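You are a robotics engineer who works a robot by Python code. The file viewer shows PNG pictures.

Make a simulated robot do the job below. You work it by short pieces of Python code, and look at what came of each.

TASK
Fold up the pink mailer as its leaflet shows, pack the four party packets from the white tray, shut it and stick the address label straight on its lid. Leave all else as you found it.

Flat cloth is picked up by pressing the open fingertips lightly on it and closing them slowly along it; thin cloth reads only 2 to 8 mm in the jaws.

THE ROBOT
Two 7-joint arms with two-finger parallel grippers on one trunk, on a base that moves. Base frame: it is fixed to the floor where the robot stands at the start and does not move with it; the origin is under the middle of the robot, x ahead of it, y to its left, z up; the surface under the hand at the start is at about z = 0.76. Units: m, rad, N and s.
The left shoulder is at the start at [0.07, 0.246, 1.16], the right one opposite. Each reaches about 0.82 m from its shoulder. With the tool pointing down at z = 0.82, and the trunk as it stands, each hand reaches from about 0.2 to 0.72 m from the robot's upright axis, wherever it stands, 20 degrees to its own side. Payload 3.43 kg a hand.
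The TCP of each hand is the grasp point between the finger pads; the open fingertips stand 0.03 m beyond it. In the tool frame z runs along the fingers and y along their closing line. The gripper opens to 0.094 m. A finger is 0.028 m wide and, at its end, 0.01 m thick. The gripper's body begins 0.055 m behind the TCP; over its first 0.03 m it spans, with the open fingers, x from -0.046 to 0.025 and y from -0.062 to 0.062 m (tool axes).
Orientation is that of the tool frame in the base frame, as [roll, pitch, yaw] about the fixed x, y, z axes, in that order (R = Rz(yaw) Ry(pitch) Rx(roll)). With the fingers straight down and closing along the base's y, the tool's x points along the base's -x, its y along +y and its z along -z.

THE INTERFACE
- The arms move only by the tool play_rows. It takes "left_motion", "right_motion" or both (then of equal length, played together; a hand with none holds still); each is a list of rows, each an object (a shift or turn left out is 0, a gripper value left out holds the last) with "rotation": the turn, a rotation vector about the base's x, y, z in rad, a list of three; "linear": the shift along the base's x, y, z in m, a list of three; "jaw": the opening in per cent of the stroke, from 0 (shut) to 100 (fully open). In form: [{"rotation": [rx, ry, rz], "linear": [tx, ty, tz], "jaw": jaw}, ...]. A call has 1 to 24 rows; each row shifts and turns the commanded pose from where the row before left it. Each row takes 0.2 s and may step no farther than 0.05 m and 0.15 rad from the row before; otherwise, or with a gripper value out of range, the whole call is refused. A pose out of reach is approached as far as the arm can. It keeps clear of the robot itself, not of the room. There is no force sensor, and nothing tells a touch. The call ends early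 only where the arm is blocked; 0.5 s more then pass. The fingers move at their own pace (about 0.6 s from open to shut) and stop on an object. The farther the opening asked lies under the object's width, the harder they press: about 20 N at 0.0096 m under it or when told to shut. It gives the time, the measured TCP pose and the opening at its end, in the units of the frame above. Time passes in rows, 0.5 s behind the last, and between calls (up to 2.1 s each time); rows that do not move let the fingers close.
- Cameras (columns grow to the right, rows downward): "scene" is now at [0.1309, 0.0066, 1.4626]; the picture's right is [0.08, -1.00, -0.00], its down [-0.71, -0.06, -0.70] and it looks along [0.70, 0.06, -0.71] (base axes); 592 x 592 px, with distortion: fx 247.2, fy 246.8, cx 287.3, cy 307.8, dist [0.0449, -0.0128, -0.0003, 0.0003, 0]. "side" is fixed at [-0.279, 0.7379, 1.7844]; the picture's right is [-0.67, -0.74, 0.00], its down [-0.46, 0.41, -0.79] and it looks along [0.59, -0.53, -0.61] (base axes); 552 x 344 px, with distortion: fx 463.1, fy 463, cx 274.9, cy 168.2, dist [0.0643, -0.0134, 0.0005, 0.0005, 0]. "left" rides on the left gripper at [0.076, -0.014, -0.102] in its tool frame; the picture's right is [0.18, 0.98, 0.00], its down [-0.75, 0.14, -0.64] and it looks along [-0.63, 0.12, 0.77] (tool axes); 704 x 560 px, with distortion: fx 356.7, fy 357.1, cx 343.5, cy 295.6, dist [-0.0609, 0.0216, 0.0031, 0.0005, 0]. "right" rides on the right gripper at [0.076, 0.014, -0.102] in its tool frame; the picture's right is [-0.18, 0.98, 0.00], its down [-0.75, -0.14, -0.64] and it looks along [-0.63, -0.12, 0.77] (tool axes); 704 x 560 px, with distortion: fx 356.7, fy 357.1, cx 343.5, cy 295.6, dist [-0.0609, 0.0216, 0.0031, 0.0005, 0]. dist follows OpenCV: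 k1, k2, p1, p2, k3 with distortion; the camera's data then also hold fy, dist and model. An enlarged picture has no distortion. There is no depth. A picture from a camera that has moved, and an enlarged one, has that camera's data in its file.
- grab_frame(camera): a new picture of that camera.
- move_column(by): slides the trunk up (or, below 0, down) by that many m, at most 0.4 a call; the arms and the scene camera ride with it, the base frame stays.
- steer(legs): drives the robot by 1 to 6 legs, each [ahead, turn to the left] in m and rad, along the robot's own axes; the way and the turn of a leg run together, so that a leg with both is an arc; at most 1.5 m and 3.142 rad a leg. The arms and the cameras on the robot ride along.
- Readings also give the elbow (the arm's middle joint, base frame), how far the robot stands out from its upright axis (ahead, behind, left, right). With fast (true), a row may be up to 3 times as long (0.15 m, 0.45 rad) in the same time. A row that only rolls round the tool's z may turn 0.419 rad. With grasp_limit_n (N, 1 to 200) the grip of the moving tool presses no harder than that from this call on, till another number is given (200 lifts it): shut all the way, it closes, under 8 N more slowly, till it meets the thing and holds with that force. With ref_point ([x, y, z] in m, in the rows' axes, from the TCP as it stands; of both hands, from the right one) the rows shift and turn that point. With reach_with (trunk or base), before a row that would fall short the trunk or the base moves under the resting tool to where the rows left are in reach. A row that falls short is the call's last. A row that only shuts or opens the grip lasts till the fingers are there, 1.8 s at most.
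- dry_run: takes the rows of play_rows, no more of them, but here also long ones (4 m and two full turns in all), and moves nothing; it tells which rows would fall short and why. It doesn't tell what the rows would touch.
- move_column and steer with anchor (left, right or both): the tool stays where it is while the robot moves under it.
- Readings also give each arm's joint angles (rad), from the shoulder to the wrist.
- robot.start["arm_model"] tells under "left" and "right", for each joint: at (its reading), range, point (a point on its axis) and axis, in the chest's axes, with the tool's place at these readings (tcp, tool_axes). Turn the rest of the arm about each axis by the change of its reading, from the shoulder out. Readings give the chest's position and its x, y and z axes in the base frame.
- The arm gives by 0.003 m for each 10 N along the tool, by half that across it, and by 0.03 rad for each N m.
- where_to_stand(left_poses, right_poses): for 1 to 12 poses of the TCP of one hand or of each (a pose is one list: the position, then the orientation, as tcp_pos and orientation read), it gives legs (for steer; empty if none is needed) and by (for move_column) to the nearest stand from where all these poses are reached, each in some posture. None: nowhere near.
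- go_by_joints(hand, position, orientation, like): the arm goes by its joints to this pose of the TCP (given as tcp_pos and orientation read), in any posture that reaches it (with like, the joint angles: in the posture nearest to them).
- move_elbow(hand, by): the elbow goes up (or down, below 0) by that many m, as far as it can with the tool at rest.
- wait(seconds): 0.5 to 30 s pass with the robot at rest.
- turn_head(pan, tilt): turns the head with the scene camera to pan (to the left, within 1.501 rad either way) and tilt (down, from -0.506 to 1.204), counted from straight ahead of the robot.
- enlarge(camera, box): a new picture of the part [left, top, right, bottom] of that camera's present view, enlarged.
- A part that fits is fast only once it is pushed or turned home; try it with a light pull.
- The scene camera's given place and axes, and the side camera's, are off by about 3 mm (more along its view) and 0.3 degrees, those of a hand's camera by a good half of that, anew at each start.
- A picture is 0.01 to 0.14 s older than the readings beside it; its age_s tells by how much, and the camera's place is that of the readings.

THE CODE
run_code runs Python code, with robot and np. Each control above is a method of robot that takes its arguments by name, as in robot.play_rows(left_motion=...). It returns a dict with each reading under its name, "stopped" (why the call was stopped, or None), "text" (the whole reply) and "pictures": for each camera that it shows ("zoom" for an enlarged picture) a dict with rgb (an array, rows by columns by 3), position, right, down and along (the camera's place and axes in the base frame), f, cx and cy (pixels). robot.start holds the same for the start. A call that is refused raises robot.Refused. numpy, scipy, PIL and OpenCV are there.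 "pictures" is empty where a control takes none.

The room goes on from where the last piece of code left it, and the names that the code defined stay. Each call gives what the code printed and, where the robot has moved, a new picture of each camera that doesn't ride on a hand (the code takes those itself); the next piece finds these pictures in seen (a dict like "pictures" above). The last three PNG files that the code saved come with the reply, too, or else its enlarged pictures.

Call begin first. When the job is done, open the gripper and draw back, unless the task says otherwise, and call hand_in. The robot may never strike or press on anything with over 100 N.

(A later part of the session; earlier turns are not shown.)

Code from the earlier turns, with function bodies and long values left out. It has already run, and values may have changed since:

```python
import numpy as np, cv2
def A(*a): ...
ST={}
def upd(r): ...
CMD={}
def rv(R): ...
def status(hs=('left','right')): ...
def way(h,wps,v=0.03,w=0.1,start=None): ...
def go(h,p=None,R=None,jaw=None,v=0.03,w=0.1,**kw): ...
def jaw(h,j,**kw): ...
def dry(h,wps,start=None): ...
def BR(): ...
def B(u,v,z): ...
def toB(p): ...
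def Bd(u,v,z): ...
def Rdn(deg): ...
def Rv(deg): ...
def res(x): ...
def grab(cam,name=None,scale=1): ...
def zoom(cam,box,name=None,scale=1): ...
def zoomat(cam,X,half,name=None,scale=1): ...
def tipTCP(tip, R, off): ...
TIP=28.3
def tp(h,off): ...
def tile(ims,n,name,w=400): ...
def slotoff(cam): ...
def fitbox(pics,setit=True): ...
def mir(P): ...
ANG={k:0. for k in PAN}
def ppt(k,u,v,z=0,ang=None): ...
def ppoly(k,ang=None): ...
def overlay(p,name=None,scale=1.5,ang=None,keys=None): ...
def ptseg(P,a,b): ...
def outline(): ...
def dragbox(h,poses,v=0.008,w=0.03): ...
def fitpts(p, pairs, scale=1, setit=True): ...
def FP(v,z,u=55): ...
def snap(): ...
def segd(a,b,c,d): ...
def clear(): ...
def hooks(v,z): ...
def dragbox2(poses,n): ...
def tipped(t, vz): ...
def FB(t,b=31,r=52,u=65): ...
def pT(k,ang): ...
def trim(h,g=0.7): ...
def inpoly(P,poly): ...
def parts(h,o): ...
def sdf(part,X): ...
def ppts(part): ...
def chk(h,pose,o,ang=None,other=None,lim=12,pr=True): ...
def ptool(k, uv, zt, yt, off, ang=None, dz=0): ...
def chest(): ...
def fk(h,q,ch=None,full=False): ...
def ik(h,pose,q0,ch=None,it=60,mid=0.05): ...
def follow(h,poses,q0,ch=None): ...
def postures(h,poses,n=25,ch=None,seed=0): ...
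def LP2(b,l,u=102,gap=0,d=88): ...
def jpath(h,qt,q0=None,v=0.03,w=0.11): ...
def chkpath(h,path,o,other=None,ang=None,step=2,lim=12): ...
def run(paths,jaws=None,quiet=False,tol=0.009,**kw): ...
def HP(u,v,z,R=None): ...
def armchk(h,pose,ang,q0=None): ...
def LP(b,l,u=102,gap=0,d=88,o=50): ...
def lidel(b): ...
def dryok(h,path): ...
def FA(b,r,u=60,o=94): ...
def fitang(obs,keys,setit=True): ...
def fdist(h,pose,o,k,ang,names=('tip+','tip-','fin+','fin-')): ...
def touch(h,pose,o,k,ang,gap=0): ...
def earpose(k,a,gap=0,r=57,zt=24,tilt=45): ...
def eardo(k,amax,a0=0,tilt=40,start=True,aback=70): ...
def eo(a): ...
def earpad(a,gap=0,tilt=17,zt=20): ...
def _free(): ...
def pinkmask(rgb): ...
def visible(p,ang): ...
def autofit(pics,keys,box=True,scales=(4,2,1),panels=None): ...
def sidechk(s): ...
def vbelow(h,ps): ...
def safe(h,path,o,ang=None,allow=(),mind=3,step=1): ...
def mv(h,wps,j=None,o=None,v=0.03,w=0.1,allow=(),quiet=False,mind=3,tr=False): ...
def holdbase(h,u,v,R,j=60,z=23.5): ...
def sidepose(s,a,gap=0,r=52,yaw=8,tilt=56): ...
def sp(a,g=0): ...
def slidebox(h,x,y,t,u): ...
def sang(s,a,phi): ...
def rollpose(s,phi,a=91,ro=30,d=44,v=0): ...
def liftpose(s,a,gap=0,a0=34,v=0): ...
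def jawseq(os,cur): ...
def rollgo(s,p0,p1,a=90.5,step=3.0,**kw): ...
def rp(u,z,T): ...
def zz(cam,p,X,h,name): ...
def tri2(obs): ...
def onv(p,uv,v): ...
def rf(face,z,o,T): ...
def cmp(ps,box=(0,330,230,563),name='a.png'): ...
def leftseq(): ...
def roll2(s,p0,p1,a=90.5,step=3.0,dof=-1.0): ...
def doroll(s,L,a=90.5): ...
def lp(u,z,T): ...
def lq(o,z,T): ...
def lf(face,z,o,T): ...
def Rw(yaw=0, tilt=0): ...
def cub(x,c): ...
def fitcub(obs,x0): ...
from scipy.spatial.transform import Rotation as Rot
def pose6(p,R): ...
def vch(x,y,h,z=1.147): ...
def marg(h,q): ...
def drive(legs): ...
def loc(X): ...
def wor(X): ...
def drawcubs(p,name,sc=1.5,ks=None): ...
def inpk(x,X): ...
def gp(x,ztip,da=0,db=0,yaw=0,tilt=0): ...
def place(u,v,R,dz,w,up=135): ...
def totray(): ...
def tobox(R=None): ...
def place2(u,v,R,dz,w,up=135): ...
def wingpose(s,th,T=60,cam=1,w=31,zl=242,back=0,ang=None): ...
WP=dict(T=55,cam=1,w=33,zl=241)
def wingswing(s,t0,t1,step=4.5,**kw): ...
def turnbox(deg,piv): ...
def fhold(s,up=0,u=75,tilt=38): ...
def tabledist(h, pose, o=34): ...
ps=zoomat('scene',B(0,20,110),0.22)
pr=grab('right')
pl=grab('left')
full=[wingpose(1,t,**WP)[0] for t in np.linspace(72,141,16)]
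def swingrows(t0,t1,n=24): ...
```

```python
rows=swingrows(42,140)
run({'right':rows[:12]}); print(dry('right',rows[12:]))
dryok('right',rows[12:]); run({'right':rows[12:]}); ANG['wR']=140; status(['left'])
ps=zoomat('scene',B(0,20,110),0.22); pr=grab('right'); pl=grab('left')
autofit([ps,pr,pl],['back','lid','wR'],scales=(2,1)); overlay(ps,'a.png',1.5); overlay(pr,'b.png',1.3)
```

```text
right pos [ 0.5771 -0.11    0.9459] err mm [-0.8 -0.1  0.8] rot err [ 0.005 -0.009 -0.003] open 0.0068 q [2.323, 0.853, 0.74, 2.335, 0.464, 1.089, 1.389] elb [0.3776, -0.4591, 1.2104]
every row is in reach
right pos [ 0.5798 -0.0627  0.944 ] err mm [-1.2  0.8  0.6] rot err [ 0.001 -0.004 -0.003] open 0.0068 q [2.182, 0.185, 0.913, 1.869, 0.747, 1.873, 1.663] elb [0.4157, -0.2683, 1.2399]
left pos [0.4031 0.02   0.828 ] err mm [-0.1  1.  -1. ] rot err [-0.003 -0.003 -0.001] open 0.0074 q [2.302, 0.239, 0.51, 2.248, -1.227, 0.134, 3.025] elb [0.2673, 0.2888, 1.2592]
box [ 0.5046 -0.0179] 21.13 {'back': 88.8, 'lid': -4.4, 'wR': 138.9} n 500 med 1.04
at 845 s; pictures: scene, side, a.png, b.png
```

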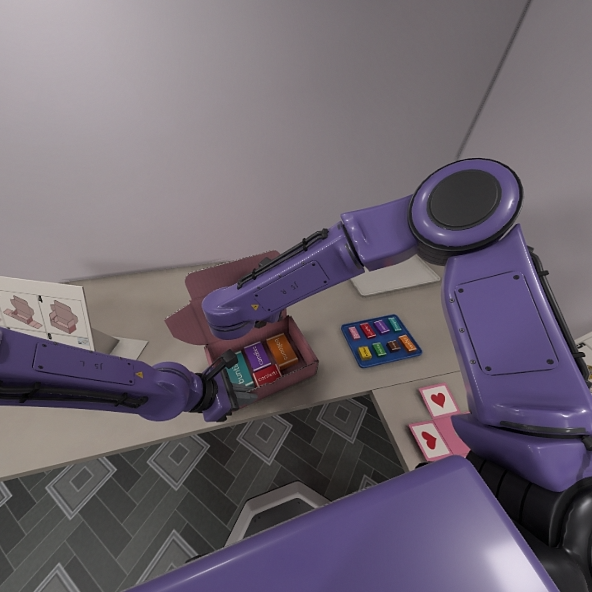

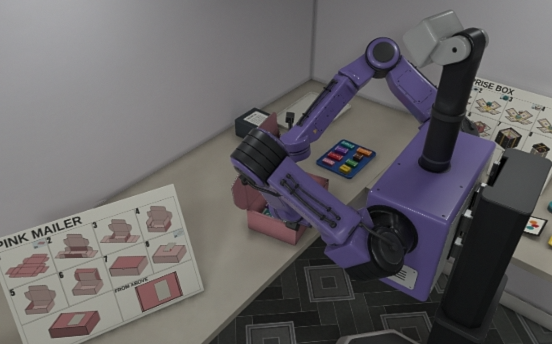

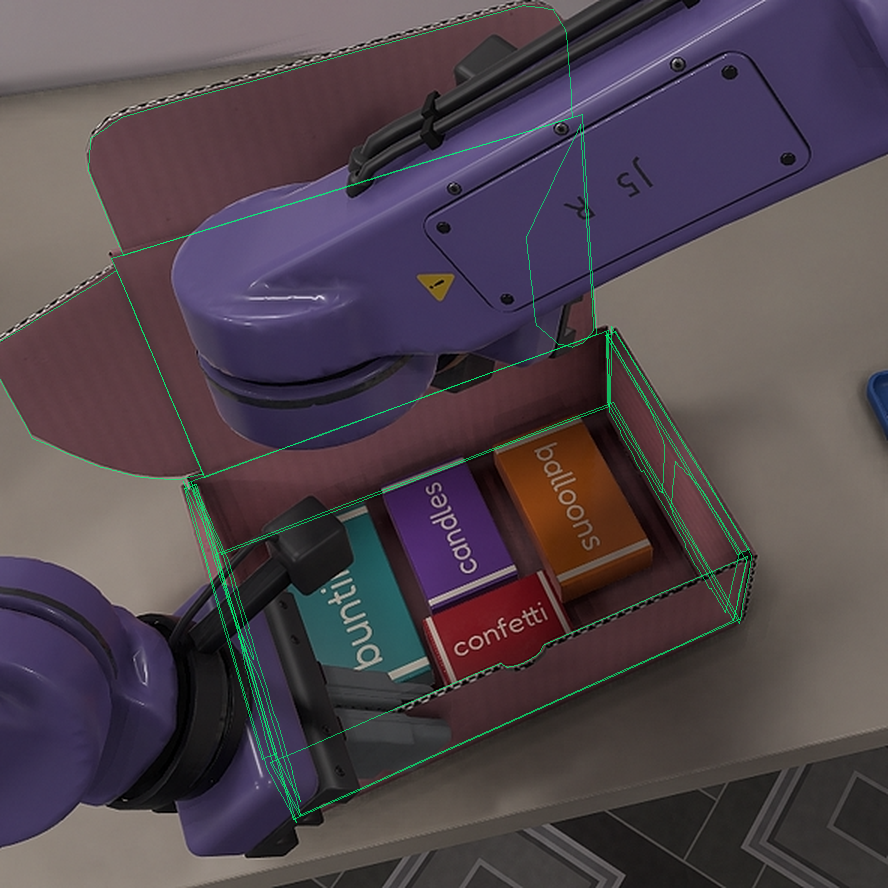

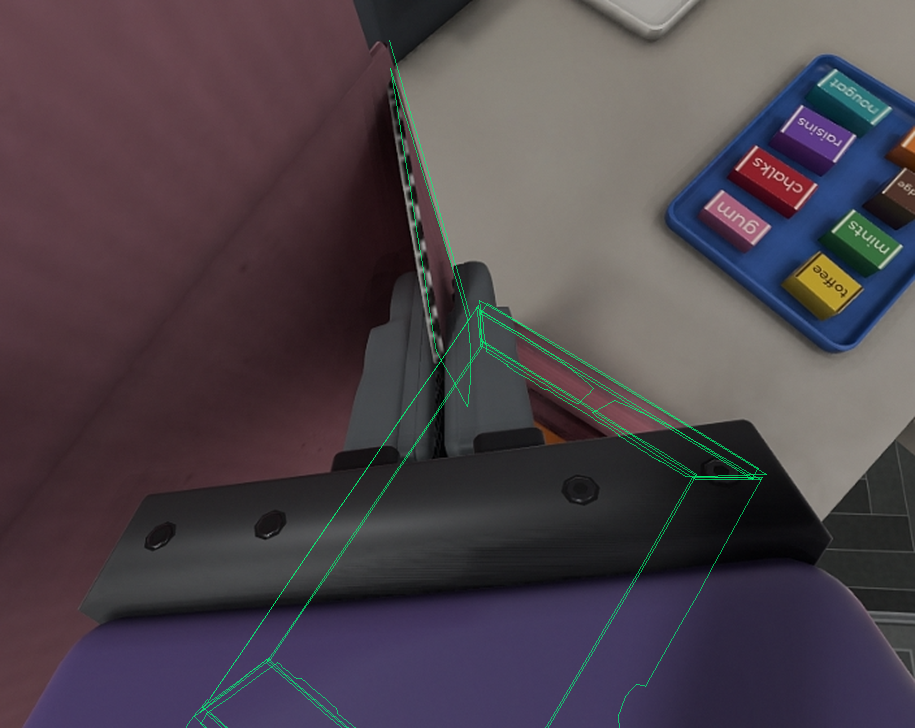

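```python
wingswing(1,139,94)
jaw('right',32/0.94)
ps=zoomat('scene',B(0,20,110),0.22); pr=grab('right'); pl=grab('left')
autofit([ps,pr,pl],['back','lid','wR'],scales=(2,1)); overlay(ps,'a.png',1.5); overlay(pr,'b.png',1.3)
```

```text
right pos [ 0.5765 -0.1065  0.9461] err mm [-0.6 -0.2  0.4] rot err [ 0.007 -0.009 -0.002] open 0.0068 q [2.307, 0.803, 0.768, 2.325, 0.469, 1.169, 1.422] elb [0.3868, -0.4442, 1.2163]
right pos [ 0.5768 -0.1067  0.9459] err mm [-0.3 -0.4  0.2] rot err [ 0.007 -0.009 -0.002] open 0.0318 q [2.307, 0.805, 0.768, 2.325, 0.469, 1.168, 1.422] elb [0.3868, -0.4442, 1.2163]
box [ 0.5051 -0.0188] 21.59 {'back': 88.7, 'lid': -4.3, 'wR': 94.8} n 601 med 1.06
at 849 s; pictures: scene, side, a.png, b.png
```

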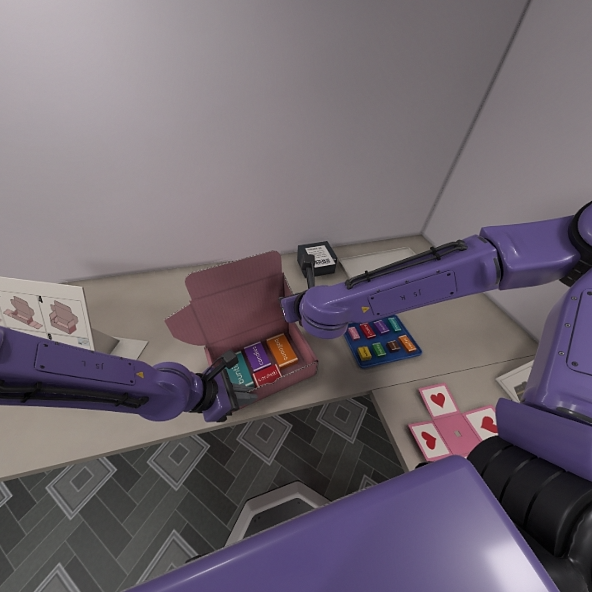

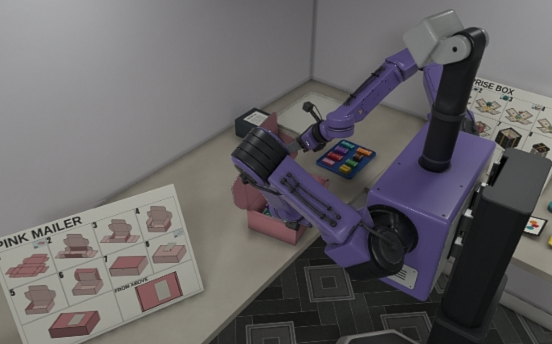

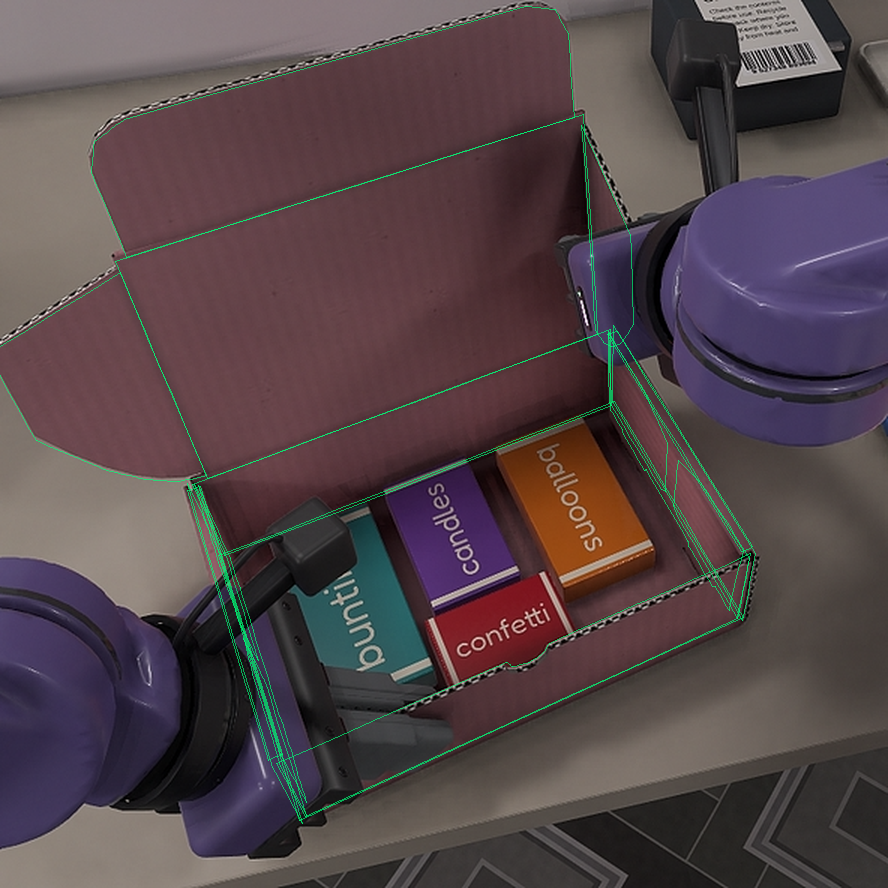

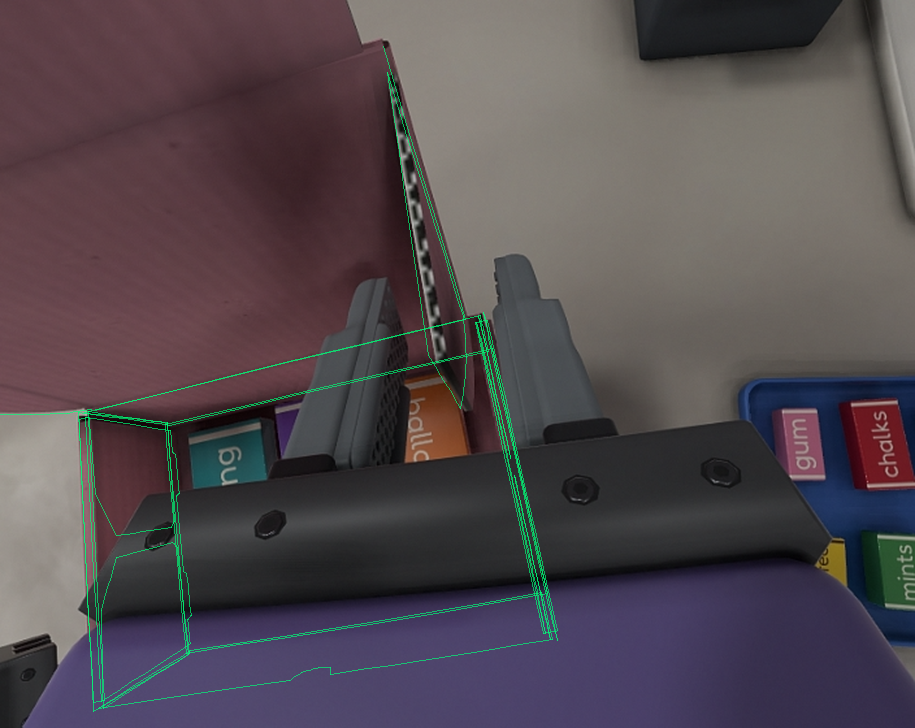

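```python
ANG['wR']=93.7
mv('right',[wingpose(1,94,back=52,**WP)[0]],v=0.015,mind=3)
FR=fhold(1,0,55); FRup=(FR[0]+A(0,0,0.055),FR[1])
for nm,Rh in (('camup',FR[1]),('camlow',Rv(38)@Rdn(90))):
    up=(FRup[0],Rh); mid=(B(125,-30,170),Rot.from_rotvec(0.4*rv(Rh@CMD['right'][1].T)).as_matrix()@CMD['right'][1])
    path=way('right',[mid,up]); print(nm,dry('right',path+[(FR[0],Rh)])); chkpath('right',path+[(FR[0],Rh)],30,(CMD['left'],7),None,step=1,lim=25)
    q=None
    for p_ in path[::4]+[path[-1]]: q=armchk('right',p_,ANG,q)
```

```text
n 4 tcp range [106.  -4. 190.] [107.  25. 216.] {}
right pos [ 0.5417 -0.118   0.9795] err mm [ 1.   0.3 -0. ] rot err [-0.    -0.008 -0.002] open 0.0318 q [2.454, 0.887, 0.775, 2.457, 0.569, 1.236, 1.335] elb [0.3569, -0.4688, 1.228]
camup every row is in reach
n 18 tcp range [ 72. -80.  64.] [125.  -7. 209.] {'tip+/wR': (15.0, 0), 'tip-/wR': (16.4, 0), 'tip-/front': (13.6, 17), 'tip+/front': (13.9, 17), 'fin+/front': (14.3, 17), 'fin-/front': (13.5, 17), 'body/front': (20.0, 17), 'rail/front': (21.8, 17), 'fin+/eFR': (17.9, 17), 'fin-/eFR': (22.4, 17), 'body/eFR': (21.9, 17), 'rail/eFR': (24.0, 17), 'fin+/oR': (18.2, 17), 'fin-/oR': (23.1, 17), 'body/oR': (18.9, 17), 'rail/oR': (22.0, 17), 'motor/oR': (24.1, 17), 'fin+/sR': (13.1, 17), 'fin-/sR': (22.3, 17), 'body/sR': (18.9, 17), 'rail/sR': (21.3, 17), 'motor/sR': (24.1, 17), 'fin+/iR': (13.1, 17), 'fin-/iR': (22.3, 17), 'body/iR': (20.7, 17), 'rail/iR': (21.3, 17)}
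e 0.0000 [2.45 0.96 0.74 2.47 0.57 1.15 1.24] elbow [ 378. -315.  451.] forearm {}
e 0.0000 [2.53 1.21 0.55 2.47 0.8  0.79 0.72] elbow [ 411. -364.  406.] forearm {}
e 0.0000 [ 2.61  1.24  0.38  2.4   1.38  0.58 -0.05] elbow [ 414. -376.  401.] forearm {}
e 0.0000 [ 2.43  1.18  0.52  2.3   1.89  0.66 -0.84] elbow [ 409. -352.  401.] forearm {}
e 0.0000 [ 2.22  1.06  0.69  2.19  2.08  0.87 -1.37] elbow [ 396. -309.  402.] forearm {}
e 0.0000 [ 2.21  1.06  0.69  2.19  2.07  0.87 -1.36] elbow [ 397. -310.  400.] forearm {}
camlow every row is in reach
n 23 tcp range [ 72. -80.  64.] [125.  -6. 211.] {'tip+/wR': (18.7, 0), 'tip-/wR': (10.3, 2), 'tip+/front': (13.6, 22), 'tip-/front': (13.9, 22), 'fin+/front': (13.5, 22), 'fin-/front': (14.3, 22), 'body/front': (20.0, 22), 'rail/front': (21.8, 22), 'fin+/eFR': (22.4, 22), 'fin-/eFR': (17.9, 22), 'body/eFR': (21.9, 22), 'rail/eFR': (24.0, 22), 'fin+/oR': (23.1, 22), 'fin-/oR': (18.2, 22), 'body/oR': (18.9, 22), 'rail/oR': (22.0, 22), 'fin+/sR': (22.3, 22), 'fin-/sR': (13.1, 22), 'body/sR': (18.9, 22), 'rail/sR': (21.3, 22), 'fin+/iR': (22.3, 22), 'fin-/iR': (13.1, 22), 'body/iR': (20.7, 22), 'rail/iR': (21.3, 22)}
e 0.0000 [2.43 0.9  0.8  2.44 0.64 1.24 1.34] elbow [ 368. -302.  460.] forearm {}
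e 0.0000 [2.36 0.96 0.86 2.38 0.9  1.25 1.39] elbow [ 378. -304.  442.] forearm {}
e 0.0000 [2.28 1.04 0.9  2.3  1.13 1.26 1.44] elbow [ 390. -310.  420.] forearm {}
e 0.0000 [2.17 1.06 0.97 2.24 1.35 1.24 1.57] elbow [ 394. -305.  404.] forearm {}
e 0.0000 [2.05 1.1  1.02 2.2  1.57 1.17 1.7 ] elbow [ 400. -308.  382.] forearm {}
e 0.0000 [1.92 1.17 1.05 2.19 1.77 1.06 1.83] elbow [ 408. -317.  358.] forearm {}
e 0.0000 [1.88 1.18 1.06 2.19 1.83 1.03 1.86] elbow [ 410. -320.  352.] forearm {}
at 850 s; pictures: scene, side
```

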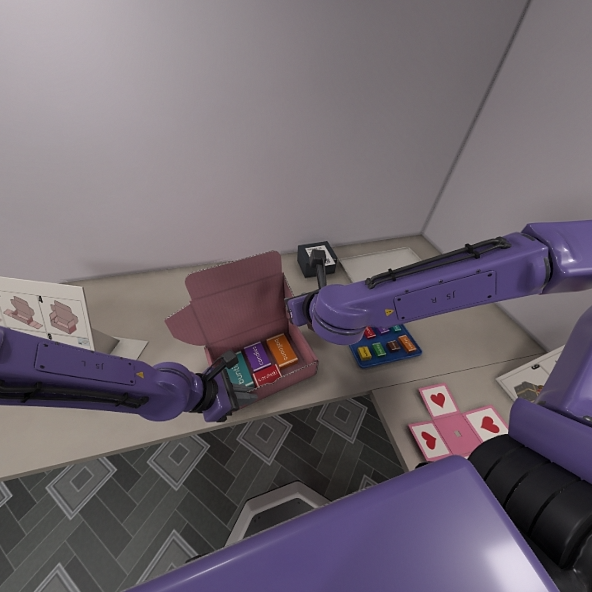

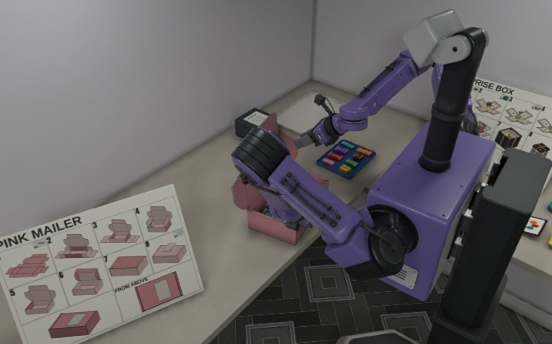

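```python
RH_=Rv(38)@Rdn(90); mid=(B(125,-30,170),Rot.from_rotvec(0.4*rv(RH_@CMD['right'][1].T)).as_matrix()@CMD['right'][1])
mv('right',[mid,(FRup[0],RH_)],j=30/0.94,tr=True)
mv('right',[(FR[0],RH_)],v=0.012,tr=True)
run({'left':[CMD['left']]*3},{'left':30/0.94},grasp_limit_n=200,quiet=True)
run({'right':[CMD['right']]*4},{'right':0},grasp_limit_n=10)
go('left',CMD['left'][0]+A(0,0,0.06),v=0.02)
WL=dict(T=55,cam=-1,w=33,zl=241)
preL=wingpose(-1,0,back=62,**WL)[0]
wps=[(B(-135,-75,160),Rv(-42)@Rdn(30)),(B(-195,-20,195),Rv(-48)@Rdn(-35)),(preL[0]+Bd(-0.003,-0.03,0.003),Rv(-55)@Rdn(-80)),preL]
path=way('left',wps); q=None
for p_ in path[::5]+[path[-1]]: q=armchk('left',p_,ANG,q)
chkpath('left',path,32,(CMD['right'],7),None,step=1,lim=70)
print(dry('left',path[::2]+[path[-1]]))
print(dry('left',path[::5]+[path[-1]]+[wingpose(-1,t,**WL)[0] for t in np.linspace(0,140,15)]))
```

```text
n 22 tcp range [ 72. -80. 119.] [125.  -6. 211.] {}
right pos [ 0.4574 -0.1169  0.8835] err mm [ 0.5 -1.1  0.4] rot err [-0.004  0.004 -0.002] open 0.0297 q [1.918, 1.175, 1.025, 2.187, 1.845, 1.026, 1.861] elb [0.3625, -0.5153, 1.1168]
n 5 tcp range [ 72. -80.  64.] [ 73. -80. 109.] {}
right pos [ 0.4564 -0.1147  0.8273] err mm [-0.5  1.1 -0.8] rot err [-0.004 -0.003 -0.   ] open 0.0297 q [1.805, 1.126, 0.972, 2.142, 1.822, 0.883, 1.843] elb [0.373, -0.506, 1.1071]
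right pos [ 0.4565 -0.1148  0.8268] err mm [-0.1  0.2 -0.8] rot err [-0.001 -0.001 -0.001] open 0.007 q [1.803, 1.126, 0.97, 2.14, 1.822, 0.881, 1.843] elb [0.3722, -0.5056, 1.1054]
left pos [0.4032 0.0199 0.8885] err mm [ 0.   0.9 -0.5] rot err [-0.    -0.002  0.001] open 0.0304 q [2.372, 0.471, 0.656, 2.304, -0.944, -0.175, 2.887] elb [0.2282, 0.3392, 1.2628]
e 0.0000 [ 2.39  0.49  0.65  2.32 -0.93 -0.18  2.77] elbow [-445. -128.  499.] forearm {'leaflet': 279}
e 0.0000 [ 2.34  0.75  0.69  2.38 -1.07 -0.36  2.39] elbow [-510. -140.  463.] forearm {'leaflet': 268}
e 0.0000 [ 2.25  1.02  0.81  2.41 -1.04 -0.59  1.87] elbow [-566. -164.  413.] forearm {'leaflet': 259}
e 0.0000 [ 2.15  1.19  0.93  2.37 -0.95 -0.74  1.29] elbow [-594. -187.  378.] forearm {'leaflet': 239}
e 0.0000 [ 2.06  1.3   1.04  2.3  -0.79 -0.86  0.67] elbow [-608. -205.  358.] forearm {'leaflet': 220}
e 0.0000 [ 1.97  1.31  1.15  2.15 -0.62 -0.94  0.02] elbow [-609. -205.  350.] forearm {'leaflet': 190}
e 0.0000 [ 1.85  1.25  1.26  1.93 -0.41 -1.03 -0.65] elbow [-599. -187.  347.] forearm {'leaflet': 155}
e 0.0000 [ 1.8   1.13  1.29  1.75 -0.29 -1.14 -0.79] elbow [-579. -159.  348.] forearm {'leaflet': 122}
n 33 tcp range [-222.  -80.  128.] [-78.  95. 215.] {'tip+/front': (27.0, 0), 'fin+/front': (44.2, 0), 'tip-/front': (31.1, 0), 'fin-/front': (47.7, 0), 'tip+/eFL': (38.3, 5), 'fin+/eFL': (51.9, 3), 'tip-/eFL': (55.5, 2), 'fin-/eFL': (57.0, 0), 'tip+/oL': (36.5, 6), 'fin+/oL': (49.9, 4), 'tip-/oL': (55.4, 3), 'fin-/oL': (56.1, 0), 'tip+/sL': (36.4, 5), 'fin+/sL': (49.9, 2), 'tip-/sL': (50.6, 2), 'fin-/sL': (52.3, 0), 'tip+/iL': (36.4, 5), 'fin+/iL': (49.9, 2), 'tip-/iL': (50.6, 2), 'fin-/iL': (52.3, 0), 'tip+/wL': (17.4, 31), 'fin+/wL': (40.3, 28), 'tip-/wL': (22.0, 32), 'fin-/wL': (43.7, 32), 'body/leaflet':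 (23.8, 32)}
every row is in reach
every row is in reach
at 861 s; pictures: scene, side
```

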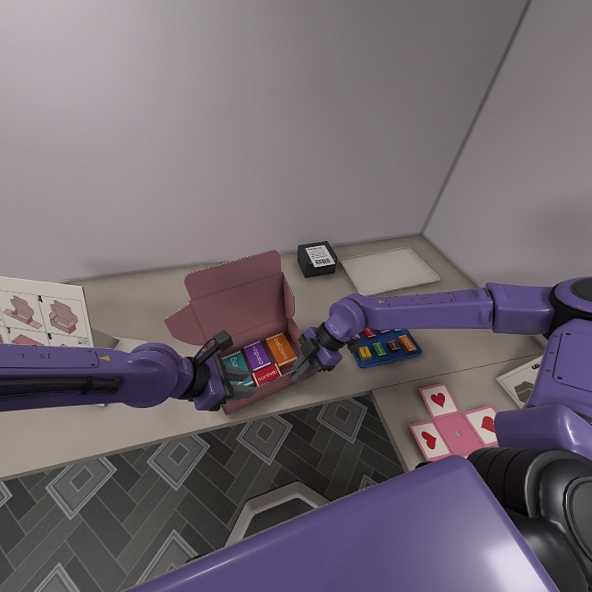

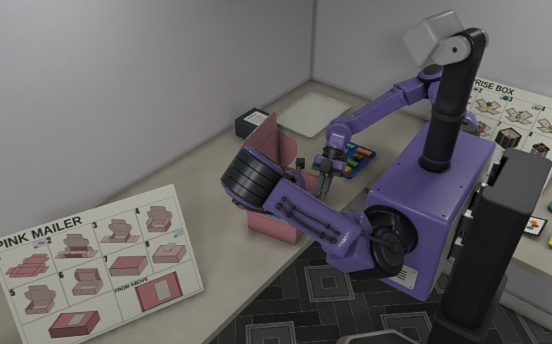

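```python
go('left',CMD['left'][0]+A(0,0.02,0.015),quiet=True)
dragbox('right',[(0.509,-0.049,21.6)],v=0.006)
preL=wingpose(-1,0,back=62,**WL)[0]
wps=[(B(-145,-75,165),Rv(-42)@Rdn(30)),(B(-195,-20,195),Rv(-48)@Rdn(-35)),(preL[0]+Bd(-0.003,-0.03,0.003),Rv(-55)@Rdn(-80)),preL]
path=way('left',wps)
print(dry('left',path[::5]+[path[-1]]+[wingpose(-1,t,**WL)[0] for t in np.linspace(0,140,15)]))
print({k:v for k,v in chk('left',preL,32,None,None,lim=70,pr=False).items() if 'leaf' in k})
mv('left',wps,j=32/0.94,tr=True); clear()
ps=zoomat('scene',B(-20,20,110),0.22); pr=grab('right'); pl=grab('left')
autofit([ps,pl],['back','lid','wR','wL'],scales=(2,1)); overlay(ps,'a.png',1.5); overlay(pl,'b.png',1.3)
```

```text
right pos [ 0.4601 -0.1439  0.8272] err mm [-0.3  1.3 -0.4] rot err [-0.002 -0.003  0.001] open 0.007 q [1.827, 1.223, 0.948, 2.147, 1.819, 0.955, 1.738] elb [0.3483, -0.5248, 1.101]
every row is in reach
{}
n 33 tcp range [-222.  -75.  142.] [-123.   95.  215.] {}
left pos [0.5155 0.1902 0.9745] err mm [-1.1  0.1 -1. ] rot err [-0.007  0.    -0.001] open 0.0324 q [1.735, 1.096, 1.363, 1.785, -0.367, -1.077, -0.737] elb [0.1561, 0.4563, 1.1047]
leaflet: forearm 0.114 tool 0.091 cam 0.081
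box [ 0.5089 -0.0471] 22.1 {'back': 88.4, 'lid': -3.9, 'wR': 93.9, 'wL': -0.8} n 703 med 1.47
at 871 s; pictures: scene, side, a.png, b.png
```

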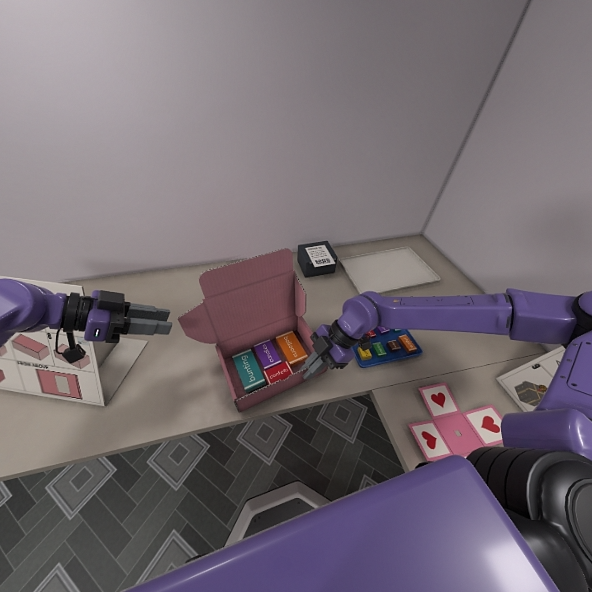

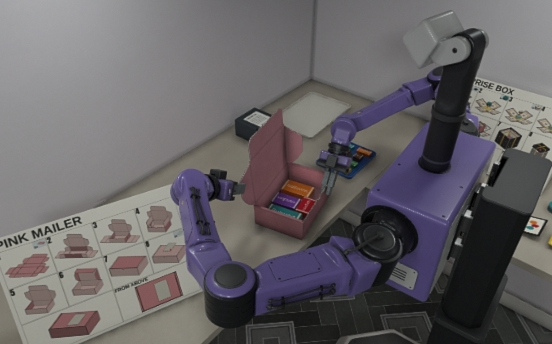

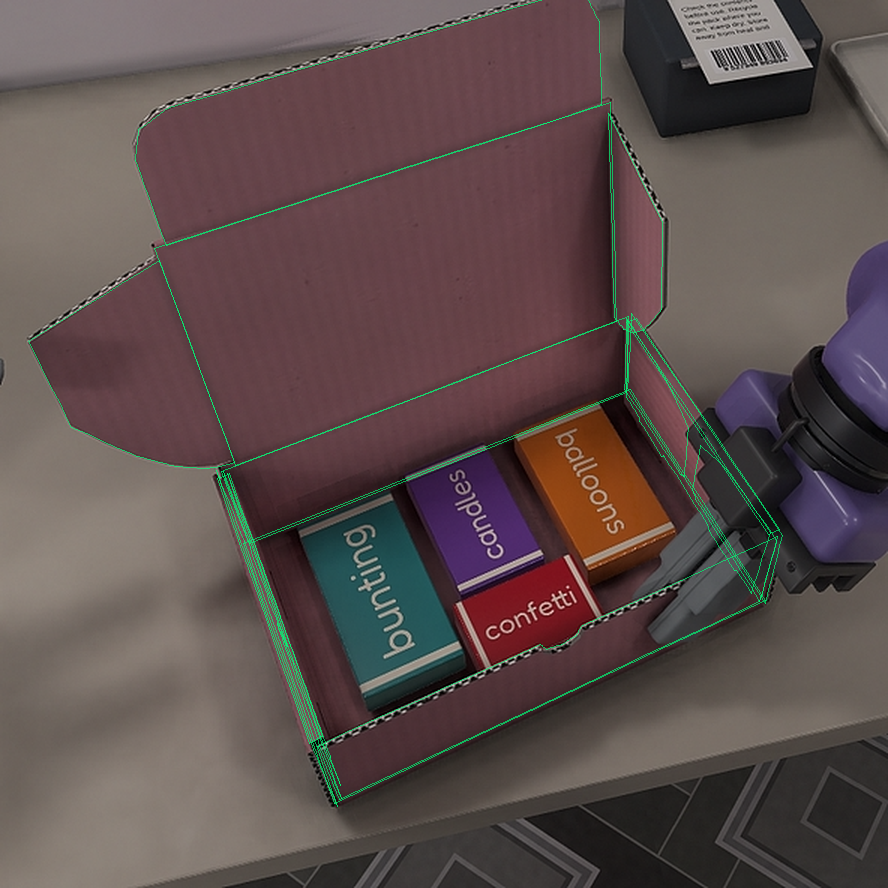

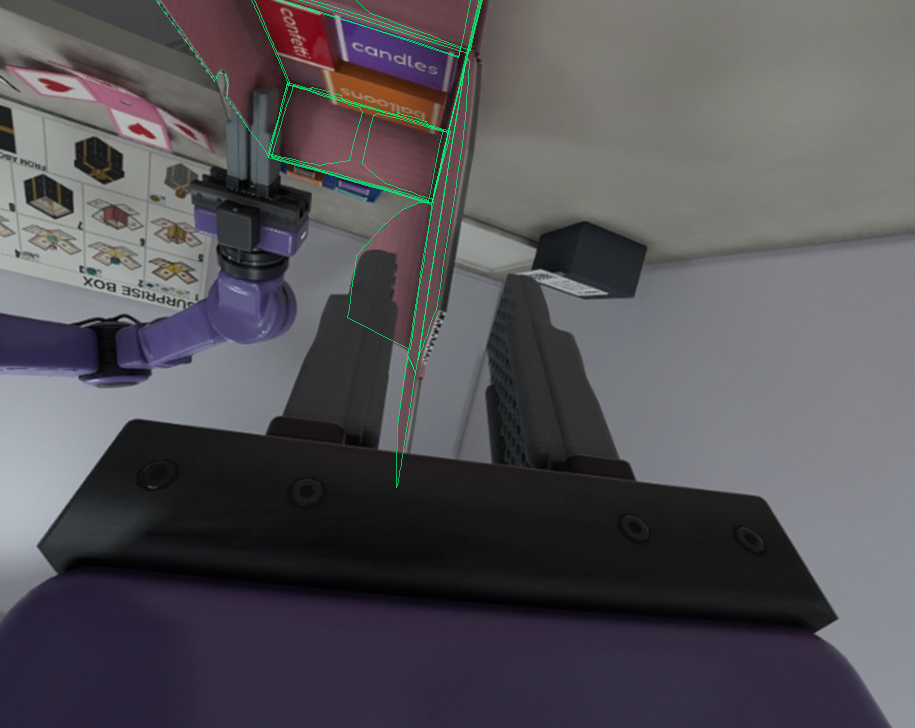

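```python
mv('left',[wingpose(-1,0,**WL)[0]],v=0.015,mind=3,tr=True)
run({'left':[CMD['left']]*4},{'left':0},grasp_limit_n=200)
def lrows(t0,t1,n): return [wingpose(-1,t,**WL)[0] for t in np.linspace(t0,t1,n+1)[1:]]
for t in (90,115,130,140):
    w,an=wingpose(-1,t,**WL); print(t,{k:v for k,v in chk('left',w,7,an,(CMD['right'],7),lim=30,pr=False).items() if '/wL' not in k})
t=dry('left',lrows(0,139,24)); print(t); assert 'every row' in t
run({'left':lrows(0,139,24)[:11]}); ANG['wL']=139*11/24
print(dry('left',lrows(0,139,24)[11:]))
ps=zoomat('scene',B(-20,20,110),0.22); overlay(ps,'a.png',1.5)
```

```text
n 4 tcp range [-205.   92.  176.] [-169.   95.  202.] {}
left pos [0.5309 0.1453 0.9404] err mm [0.5 1.7 0.2] rot err [ 0.003  0.004 -0.   ] open 0.0324 q [1.689, 0.979, 1.323, 1.784, -0.456, -0.906, -0.761] elb [0.185, 0.4435, 1.1015]
left pos [0.5313 0.1454 0.9402] err mm [ 0.6  0.6 -0.1] rot err [ 0.002 -0.004  0.001] open 0.0068 q [1.689, 0.979, 1.323, 1.785, -0.459, -0.901, -0.763] elb [0.185, 0.4435, 1.1015]
90 {'tip+/lid': 24.3, 'tip-/lid': 24.1}
115 {'tip+/lid': 23.3, 'tip-/lid': 16.2}
130 {'tip+/lid': 20.6, 'tip-/lid': 9.7, 'fin-/lid': 21.5}
140 {'tip+/lid': 18.0, 'tip-/lid': 5.3, 'fin-/lid': 13.8, 'body/lid': 17.2, 'body/tuck': 16.7}
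every row is in reach
left pos [0.4946 0.0952 0.9452] err mm [-1.1 -0.6  0.2] rot err [ 0.003 -0.004 -0.005] open 0.0068 q [2.075, 0.712, 1.037, 2.339, -2.07, -1.19, 2.011] elb [0.2282, 0.3987, 1.1882]
every row is in reach
at 876 s; pictures: scene, side, a.png
```

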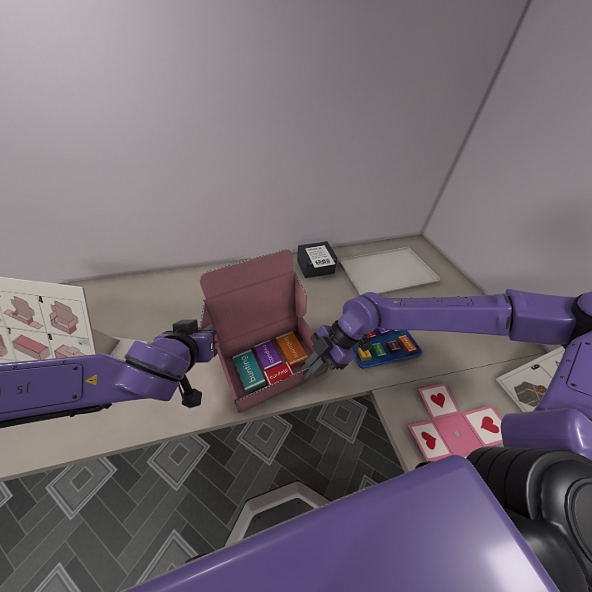

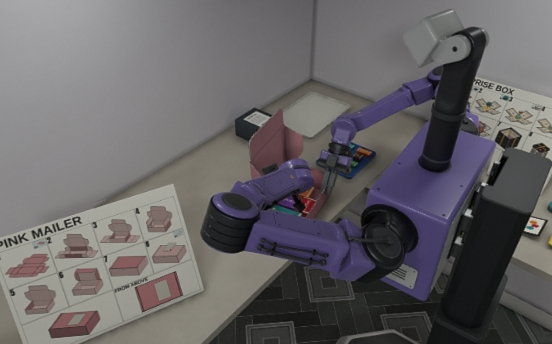

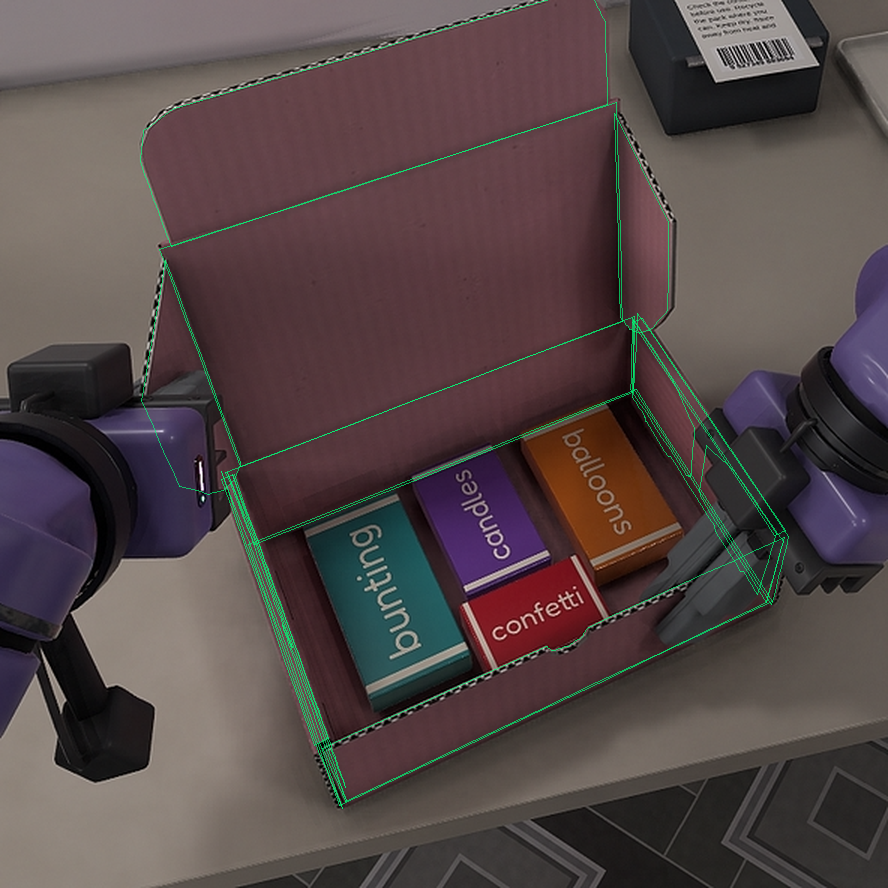

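```python
run({'left':lrows(0,139,24)[11:]}); ANG['wL']=139; status(['right'])
ps=zoomat('scene',B(-20,20,110),0.22); overlay(ps,'b.png',1.3)
rows=lrows(139,94,9); dryok('left',rows); run({'left':rows}); ANG['wL']=94
jaw('left',32/0.94)
ps=zoomat('scene',B(-20,20,110),0.22); pr=grab('right'); pl=grab('left')
autofit([ps,pl],['back','lid','wR','wL'],scales=(2,1)); overlay(ps,'a.png',1.5); overlay(pl,'c.png',1.3)
```

```text
left pos [0.5329 0.037  0.9441] err mm [-0.6 -1.5  0.4] rot err [-0.003 -0.001  0.004] open 0.0068 q [2.175, -0.33, 0.881, 1.363, -0.642, -2.025, 3.014] elb [0.3076, 0.124, 1.2214]
right pos [ 0.4611 -0.1461  0.8284] err mm [ 0.7 -0.9  0.8] rot err [ 0.    -0.002 -0.   ] open 0.007 q [1.831, 1.223, 0.942, 2.145, 1.822, 0.951, 1.733] elb [0.3498, -0.5235, 1.1012]
left pos [0.5003 0.0659 0.946 ] err mm [-1.  -1.1  0.5] rot err [0.002 0.002 0.   ] open 0.0067 q [2.217, 0.202, 1.023, 2.105, -1.51, -1.614, 2.653] elb [0.2834, 0.2703, 1.2492]
left pos [0.5004 0.0659 0.9459] err mm [-0.9 -1.1  0.4] rot err [0.002 0.002 0.   ] open 0.0317 q [2.217, 0.202, 1.023, 2.105, -1.51, -1.613, 2.653] elb [0.2834, 0.2703, 1.2492]
box [ 0.5078 -0.048 ] 22.28 {'back': 88.3, 'lid': -3.9, 'wR': 94.1, 'wL': 95.1} n 444 med 1.06
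at 883 s; pictures: scene, side, b.png, a.png, c.png
```

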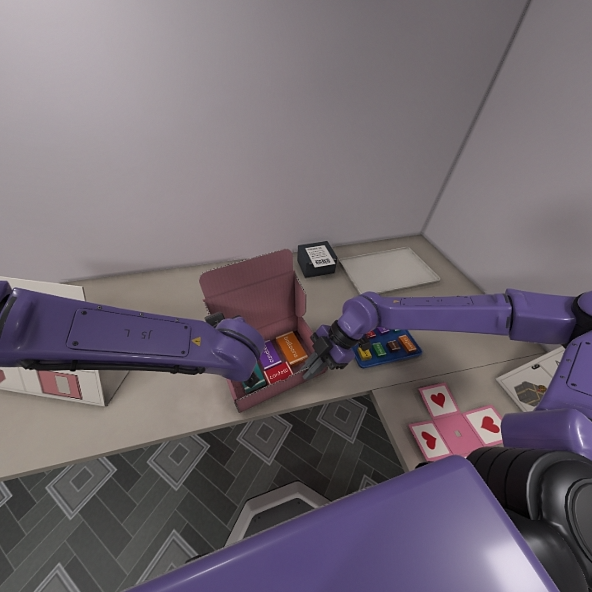

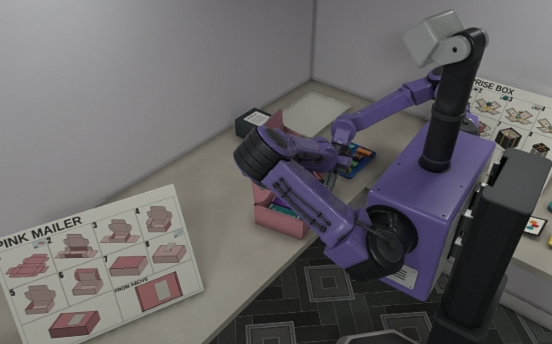

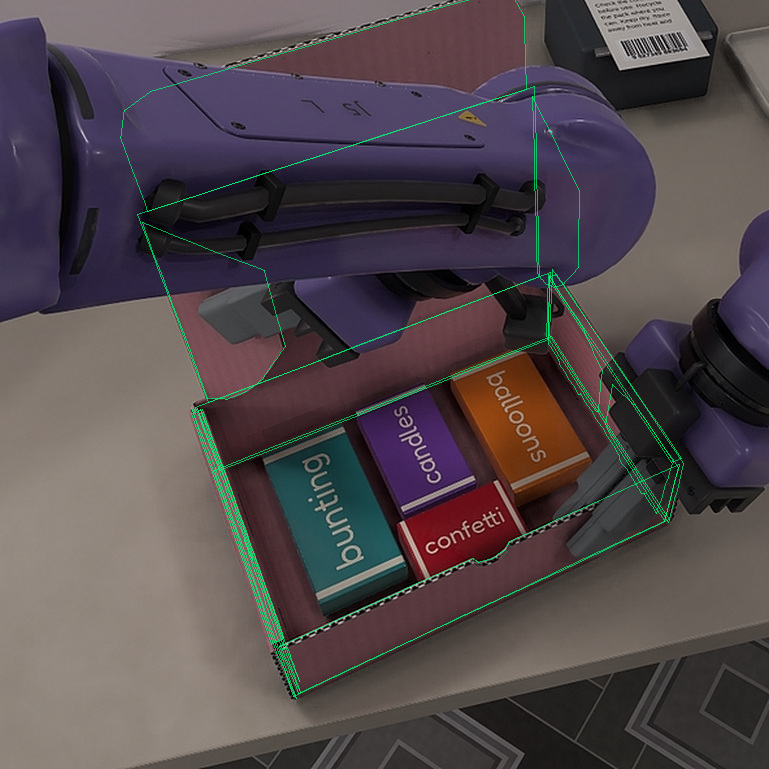

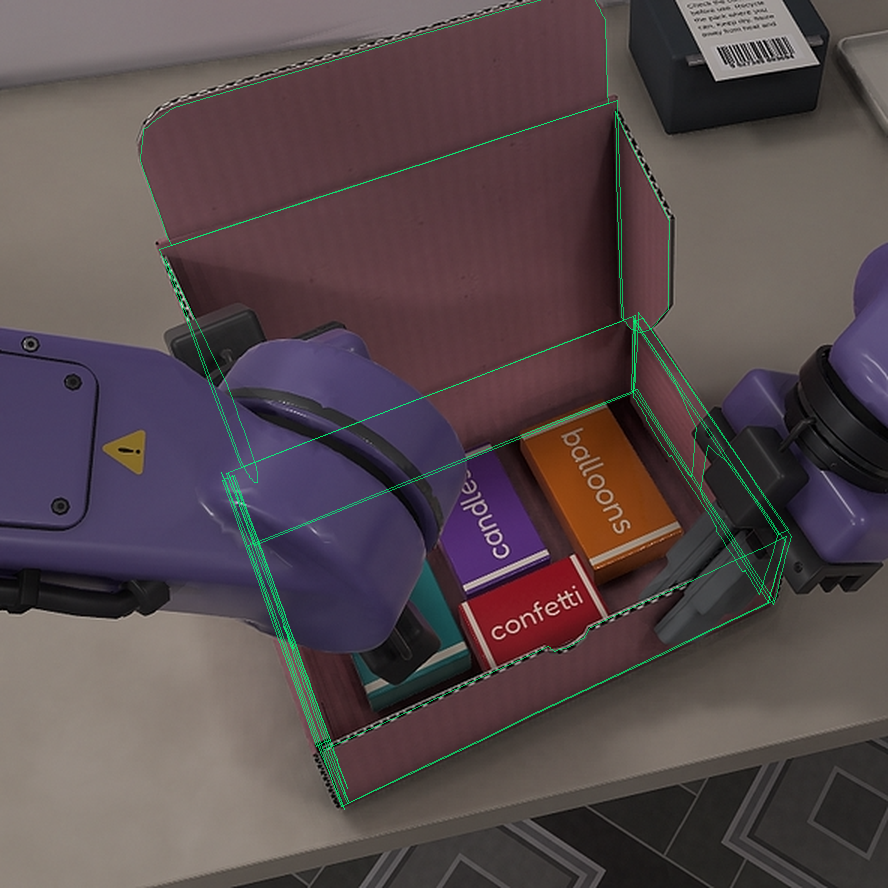

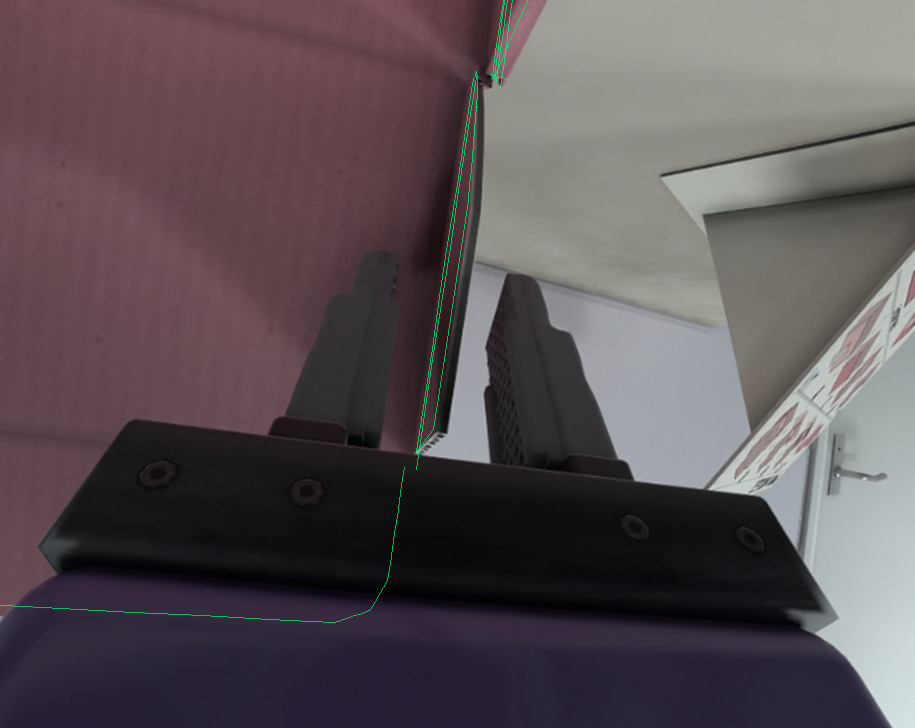

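```python
ANG['wL']=94; ANG['wR']=94
mv('left',[wingpose(-1,94,back=52,**WL)[0]],v=0.015,mind=3)
def tuckpose(th,T=45,cam=-1,u=-35,w=30,back=0,s=-1,ang=None):
    an={**ANG,**(ang or {}),'tuck':th}; Rk,tk=pT('tuck',an); t_=np.radians(T)
    zt=A(-s*np.sin(t_),-np.cos(t_),0); xt=cam*A(-s*np.cos(t_),np.sin(t_),0); yt=np.cross(zt,xt)
    R=BR()@Rk@np.column_stack([xt,yt,zt]); t=B(*ppt('tuck',u,305+w,-0.9,an))
    return (tipTCP(t,R,(0,0,TIP+back)),R),an
def slerpR(Ra,Rb,f): return Rot.from_rotvec(f*rv(Rb@Ra.T)).as_matrix()@Ra
for cam in (-1,1):
  for T in (35,50):
    pre=tuckpose(0,T,cam,back=72)[0]; R0_=CMD['left'][1]
    wps=[(B(-110,-5,275),slerpR(R0_,pre[1],0.35)),(B(-105,40,335),slerpR(R0_,pre[1],0.75)),pre]
    path=way('left',wps); sw=[tuckpose(t,T,cam)[0] for t in np.linspace(0,108,13)]
    print(cam,T,toB(pre[0]).round(),dry('left',path[::3]+[pre]+sw)[:200])
    print('   ',{k:v for k,v in chkpath('left',path,32,(CMD['right'],7),None,step=1,lim=40).items() if 0})
    w,an=tuckpose(108,T,cam); print('   end',{k:v for k,v in chk('left',w,7,an,(CMD['right'],7),lim=35,pr=False).items() if '/tuck' not in k})
```

```text
n 4 tcp range [-108.   -3.  190.] [-106.   27.  216.] {}
left pos [0.4646 0.048  0.9794] err mm [-0.5 -0.6 -0.2] rot err [ 0.003 -0.002 -0.003] open 0.0317 q [2.32, 0.199, 1.115, 2.187, -1.347, -1.684, 2.702] elb [0.2657, 0.2629, 1.2748]
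-1 35 [-93. 108. 335.] every row is in reach
n 18 tcp range [-110.   -5.  226.] [-93. 108. 335.] {'tip+/wL': (17.9, 0), 'fin+/wL': (39.7, 0), 'tip-/wL': (21.5, 0), 'tip+/tuck': (12.7, 16), 'fin+/tuck': (36.4, 16), 'tip-/tuck': (20.3, 17), 'fin-/tuck': (39.5, 17)}
    {}
   end {'tip+/lid': 21.1, 'tip-/lid': 15.9, 'fin-/lid': 33.0, 'fin+/wL': 23.1, 'fin-/wL': 18.2, 'body/wL': 3.6, 'rail/wL': 17.2}
-1 50 [-112.  106.  318.] every row is in reach
n 18 tcp range [-112.   -5.  226.] [-105.  106.  335.] {'tip+/wL': (17.7, 0), 'fin+/wL': (39.6, 0), 'tip-/wL': (21.8, 0), 'tip+/tuck': (5.3, 16), 'fin+/tuck': (26.9, 16), 'tip-/tuck': (15.4, 17), 'fin-/tuck': (29.8, 17)}
    {}
   end {'tip+/lid': 18.6, 'fin+/lid': 32.6, 'tip-/lid': 13.3, 'fin-/lid': 25.8, 'fin+/wL': 9.7, 'fin-/wL': -1.6, 'body/wL': -6.4, 'rail/wL': -3.1}
1 35 [-93. 108. 335.] every row is in reach
n 23 tcp range [-110.   -5.  223.] [-93. 108. 335.] {'tip+/wL': (19.9, 0), 'fin+/wL': (39.4, 0), 'tip-/wL': (17.1, 0), 'fin-/wL': (38.1, 0), 'tip-/tuck': (13.2, 20), 'fin-/tuck': (37.5, 21), 'tip+/tuck': (20.3, 22), 'fin+/tuck': (39.5, 22)}
    {}
   end {'tip+/lid': 15.9, 'fin+/lid': 33.0, 'tip-/lid': 21.1, 'fin+/wL': 18.2, 'fin-/wL': 23.1, 'body/wL': 3.6, 'rail/wL': 17.2, 'motor/wL': 13.2}
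1 50 [-112.  106.  318.] every row is in reach
n 23 tcp range [-112.   -5.  223.] [-105.  106.  335.] {'tip+/wL': (19.5, 0), 'fin+/wL': (39.2, 0), 'tip-/wL': (17.4, 0), 'fin-/wL': (38.1, 0), 'tip-/tuck': (6.1, 20), 'fin-/tuck': (27.7, 21), 'tip+/tuck': (15.4, 22), 'fin+/tuck': (29.8, 22)}
    {}
   end {'tip+/lid': 13.3, 'fin+/lid': 25.8, 'tip-/lid': 18.6, 'fin-/lid': 32.6, 'fin+/wL': -1.6, 'fin-/wL': 9.7, 'body/wL': -6.4, 'rail/wL': -3.1, 'motor/wL': 11.4}
at 884 s; pictures: scene, side
```

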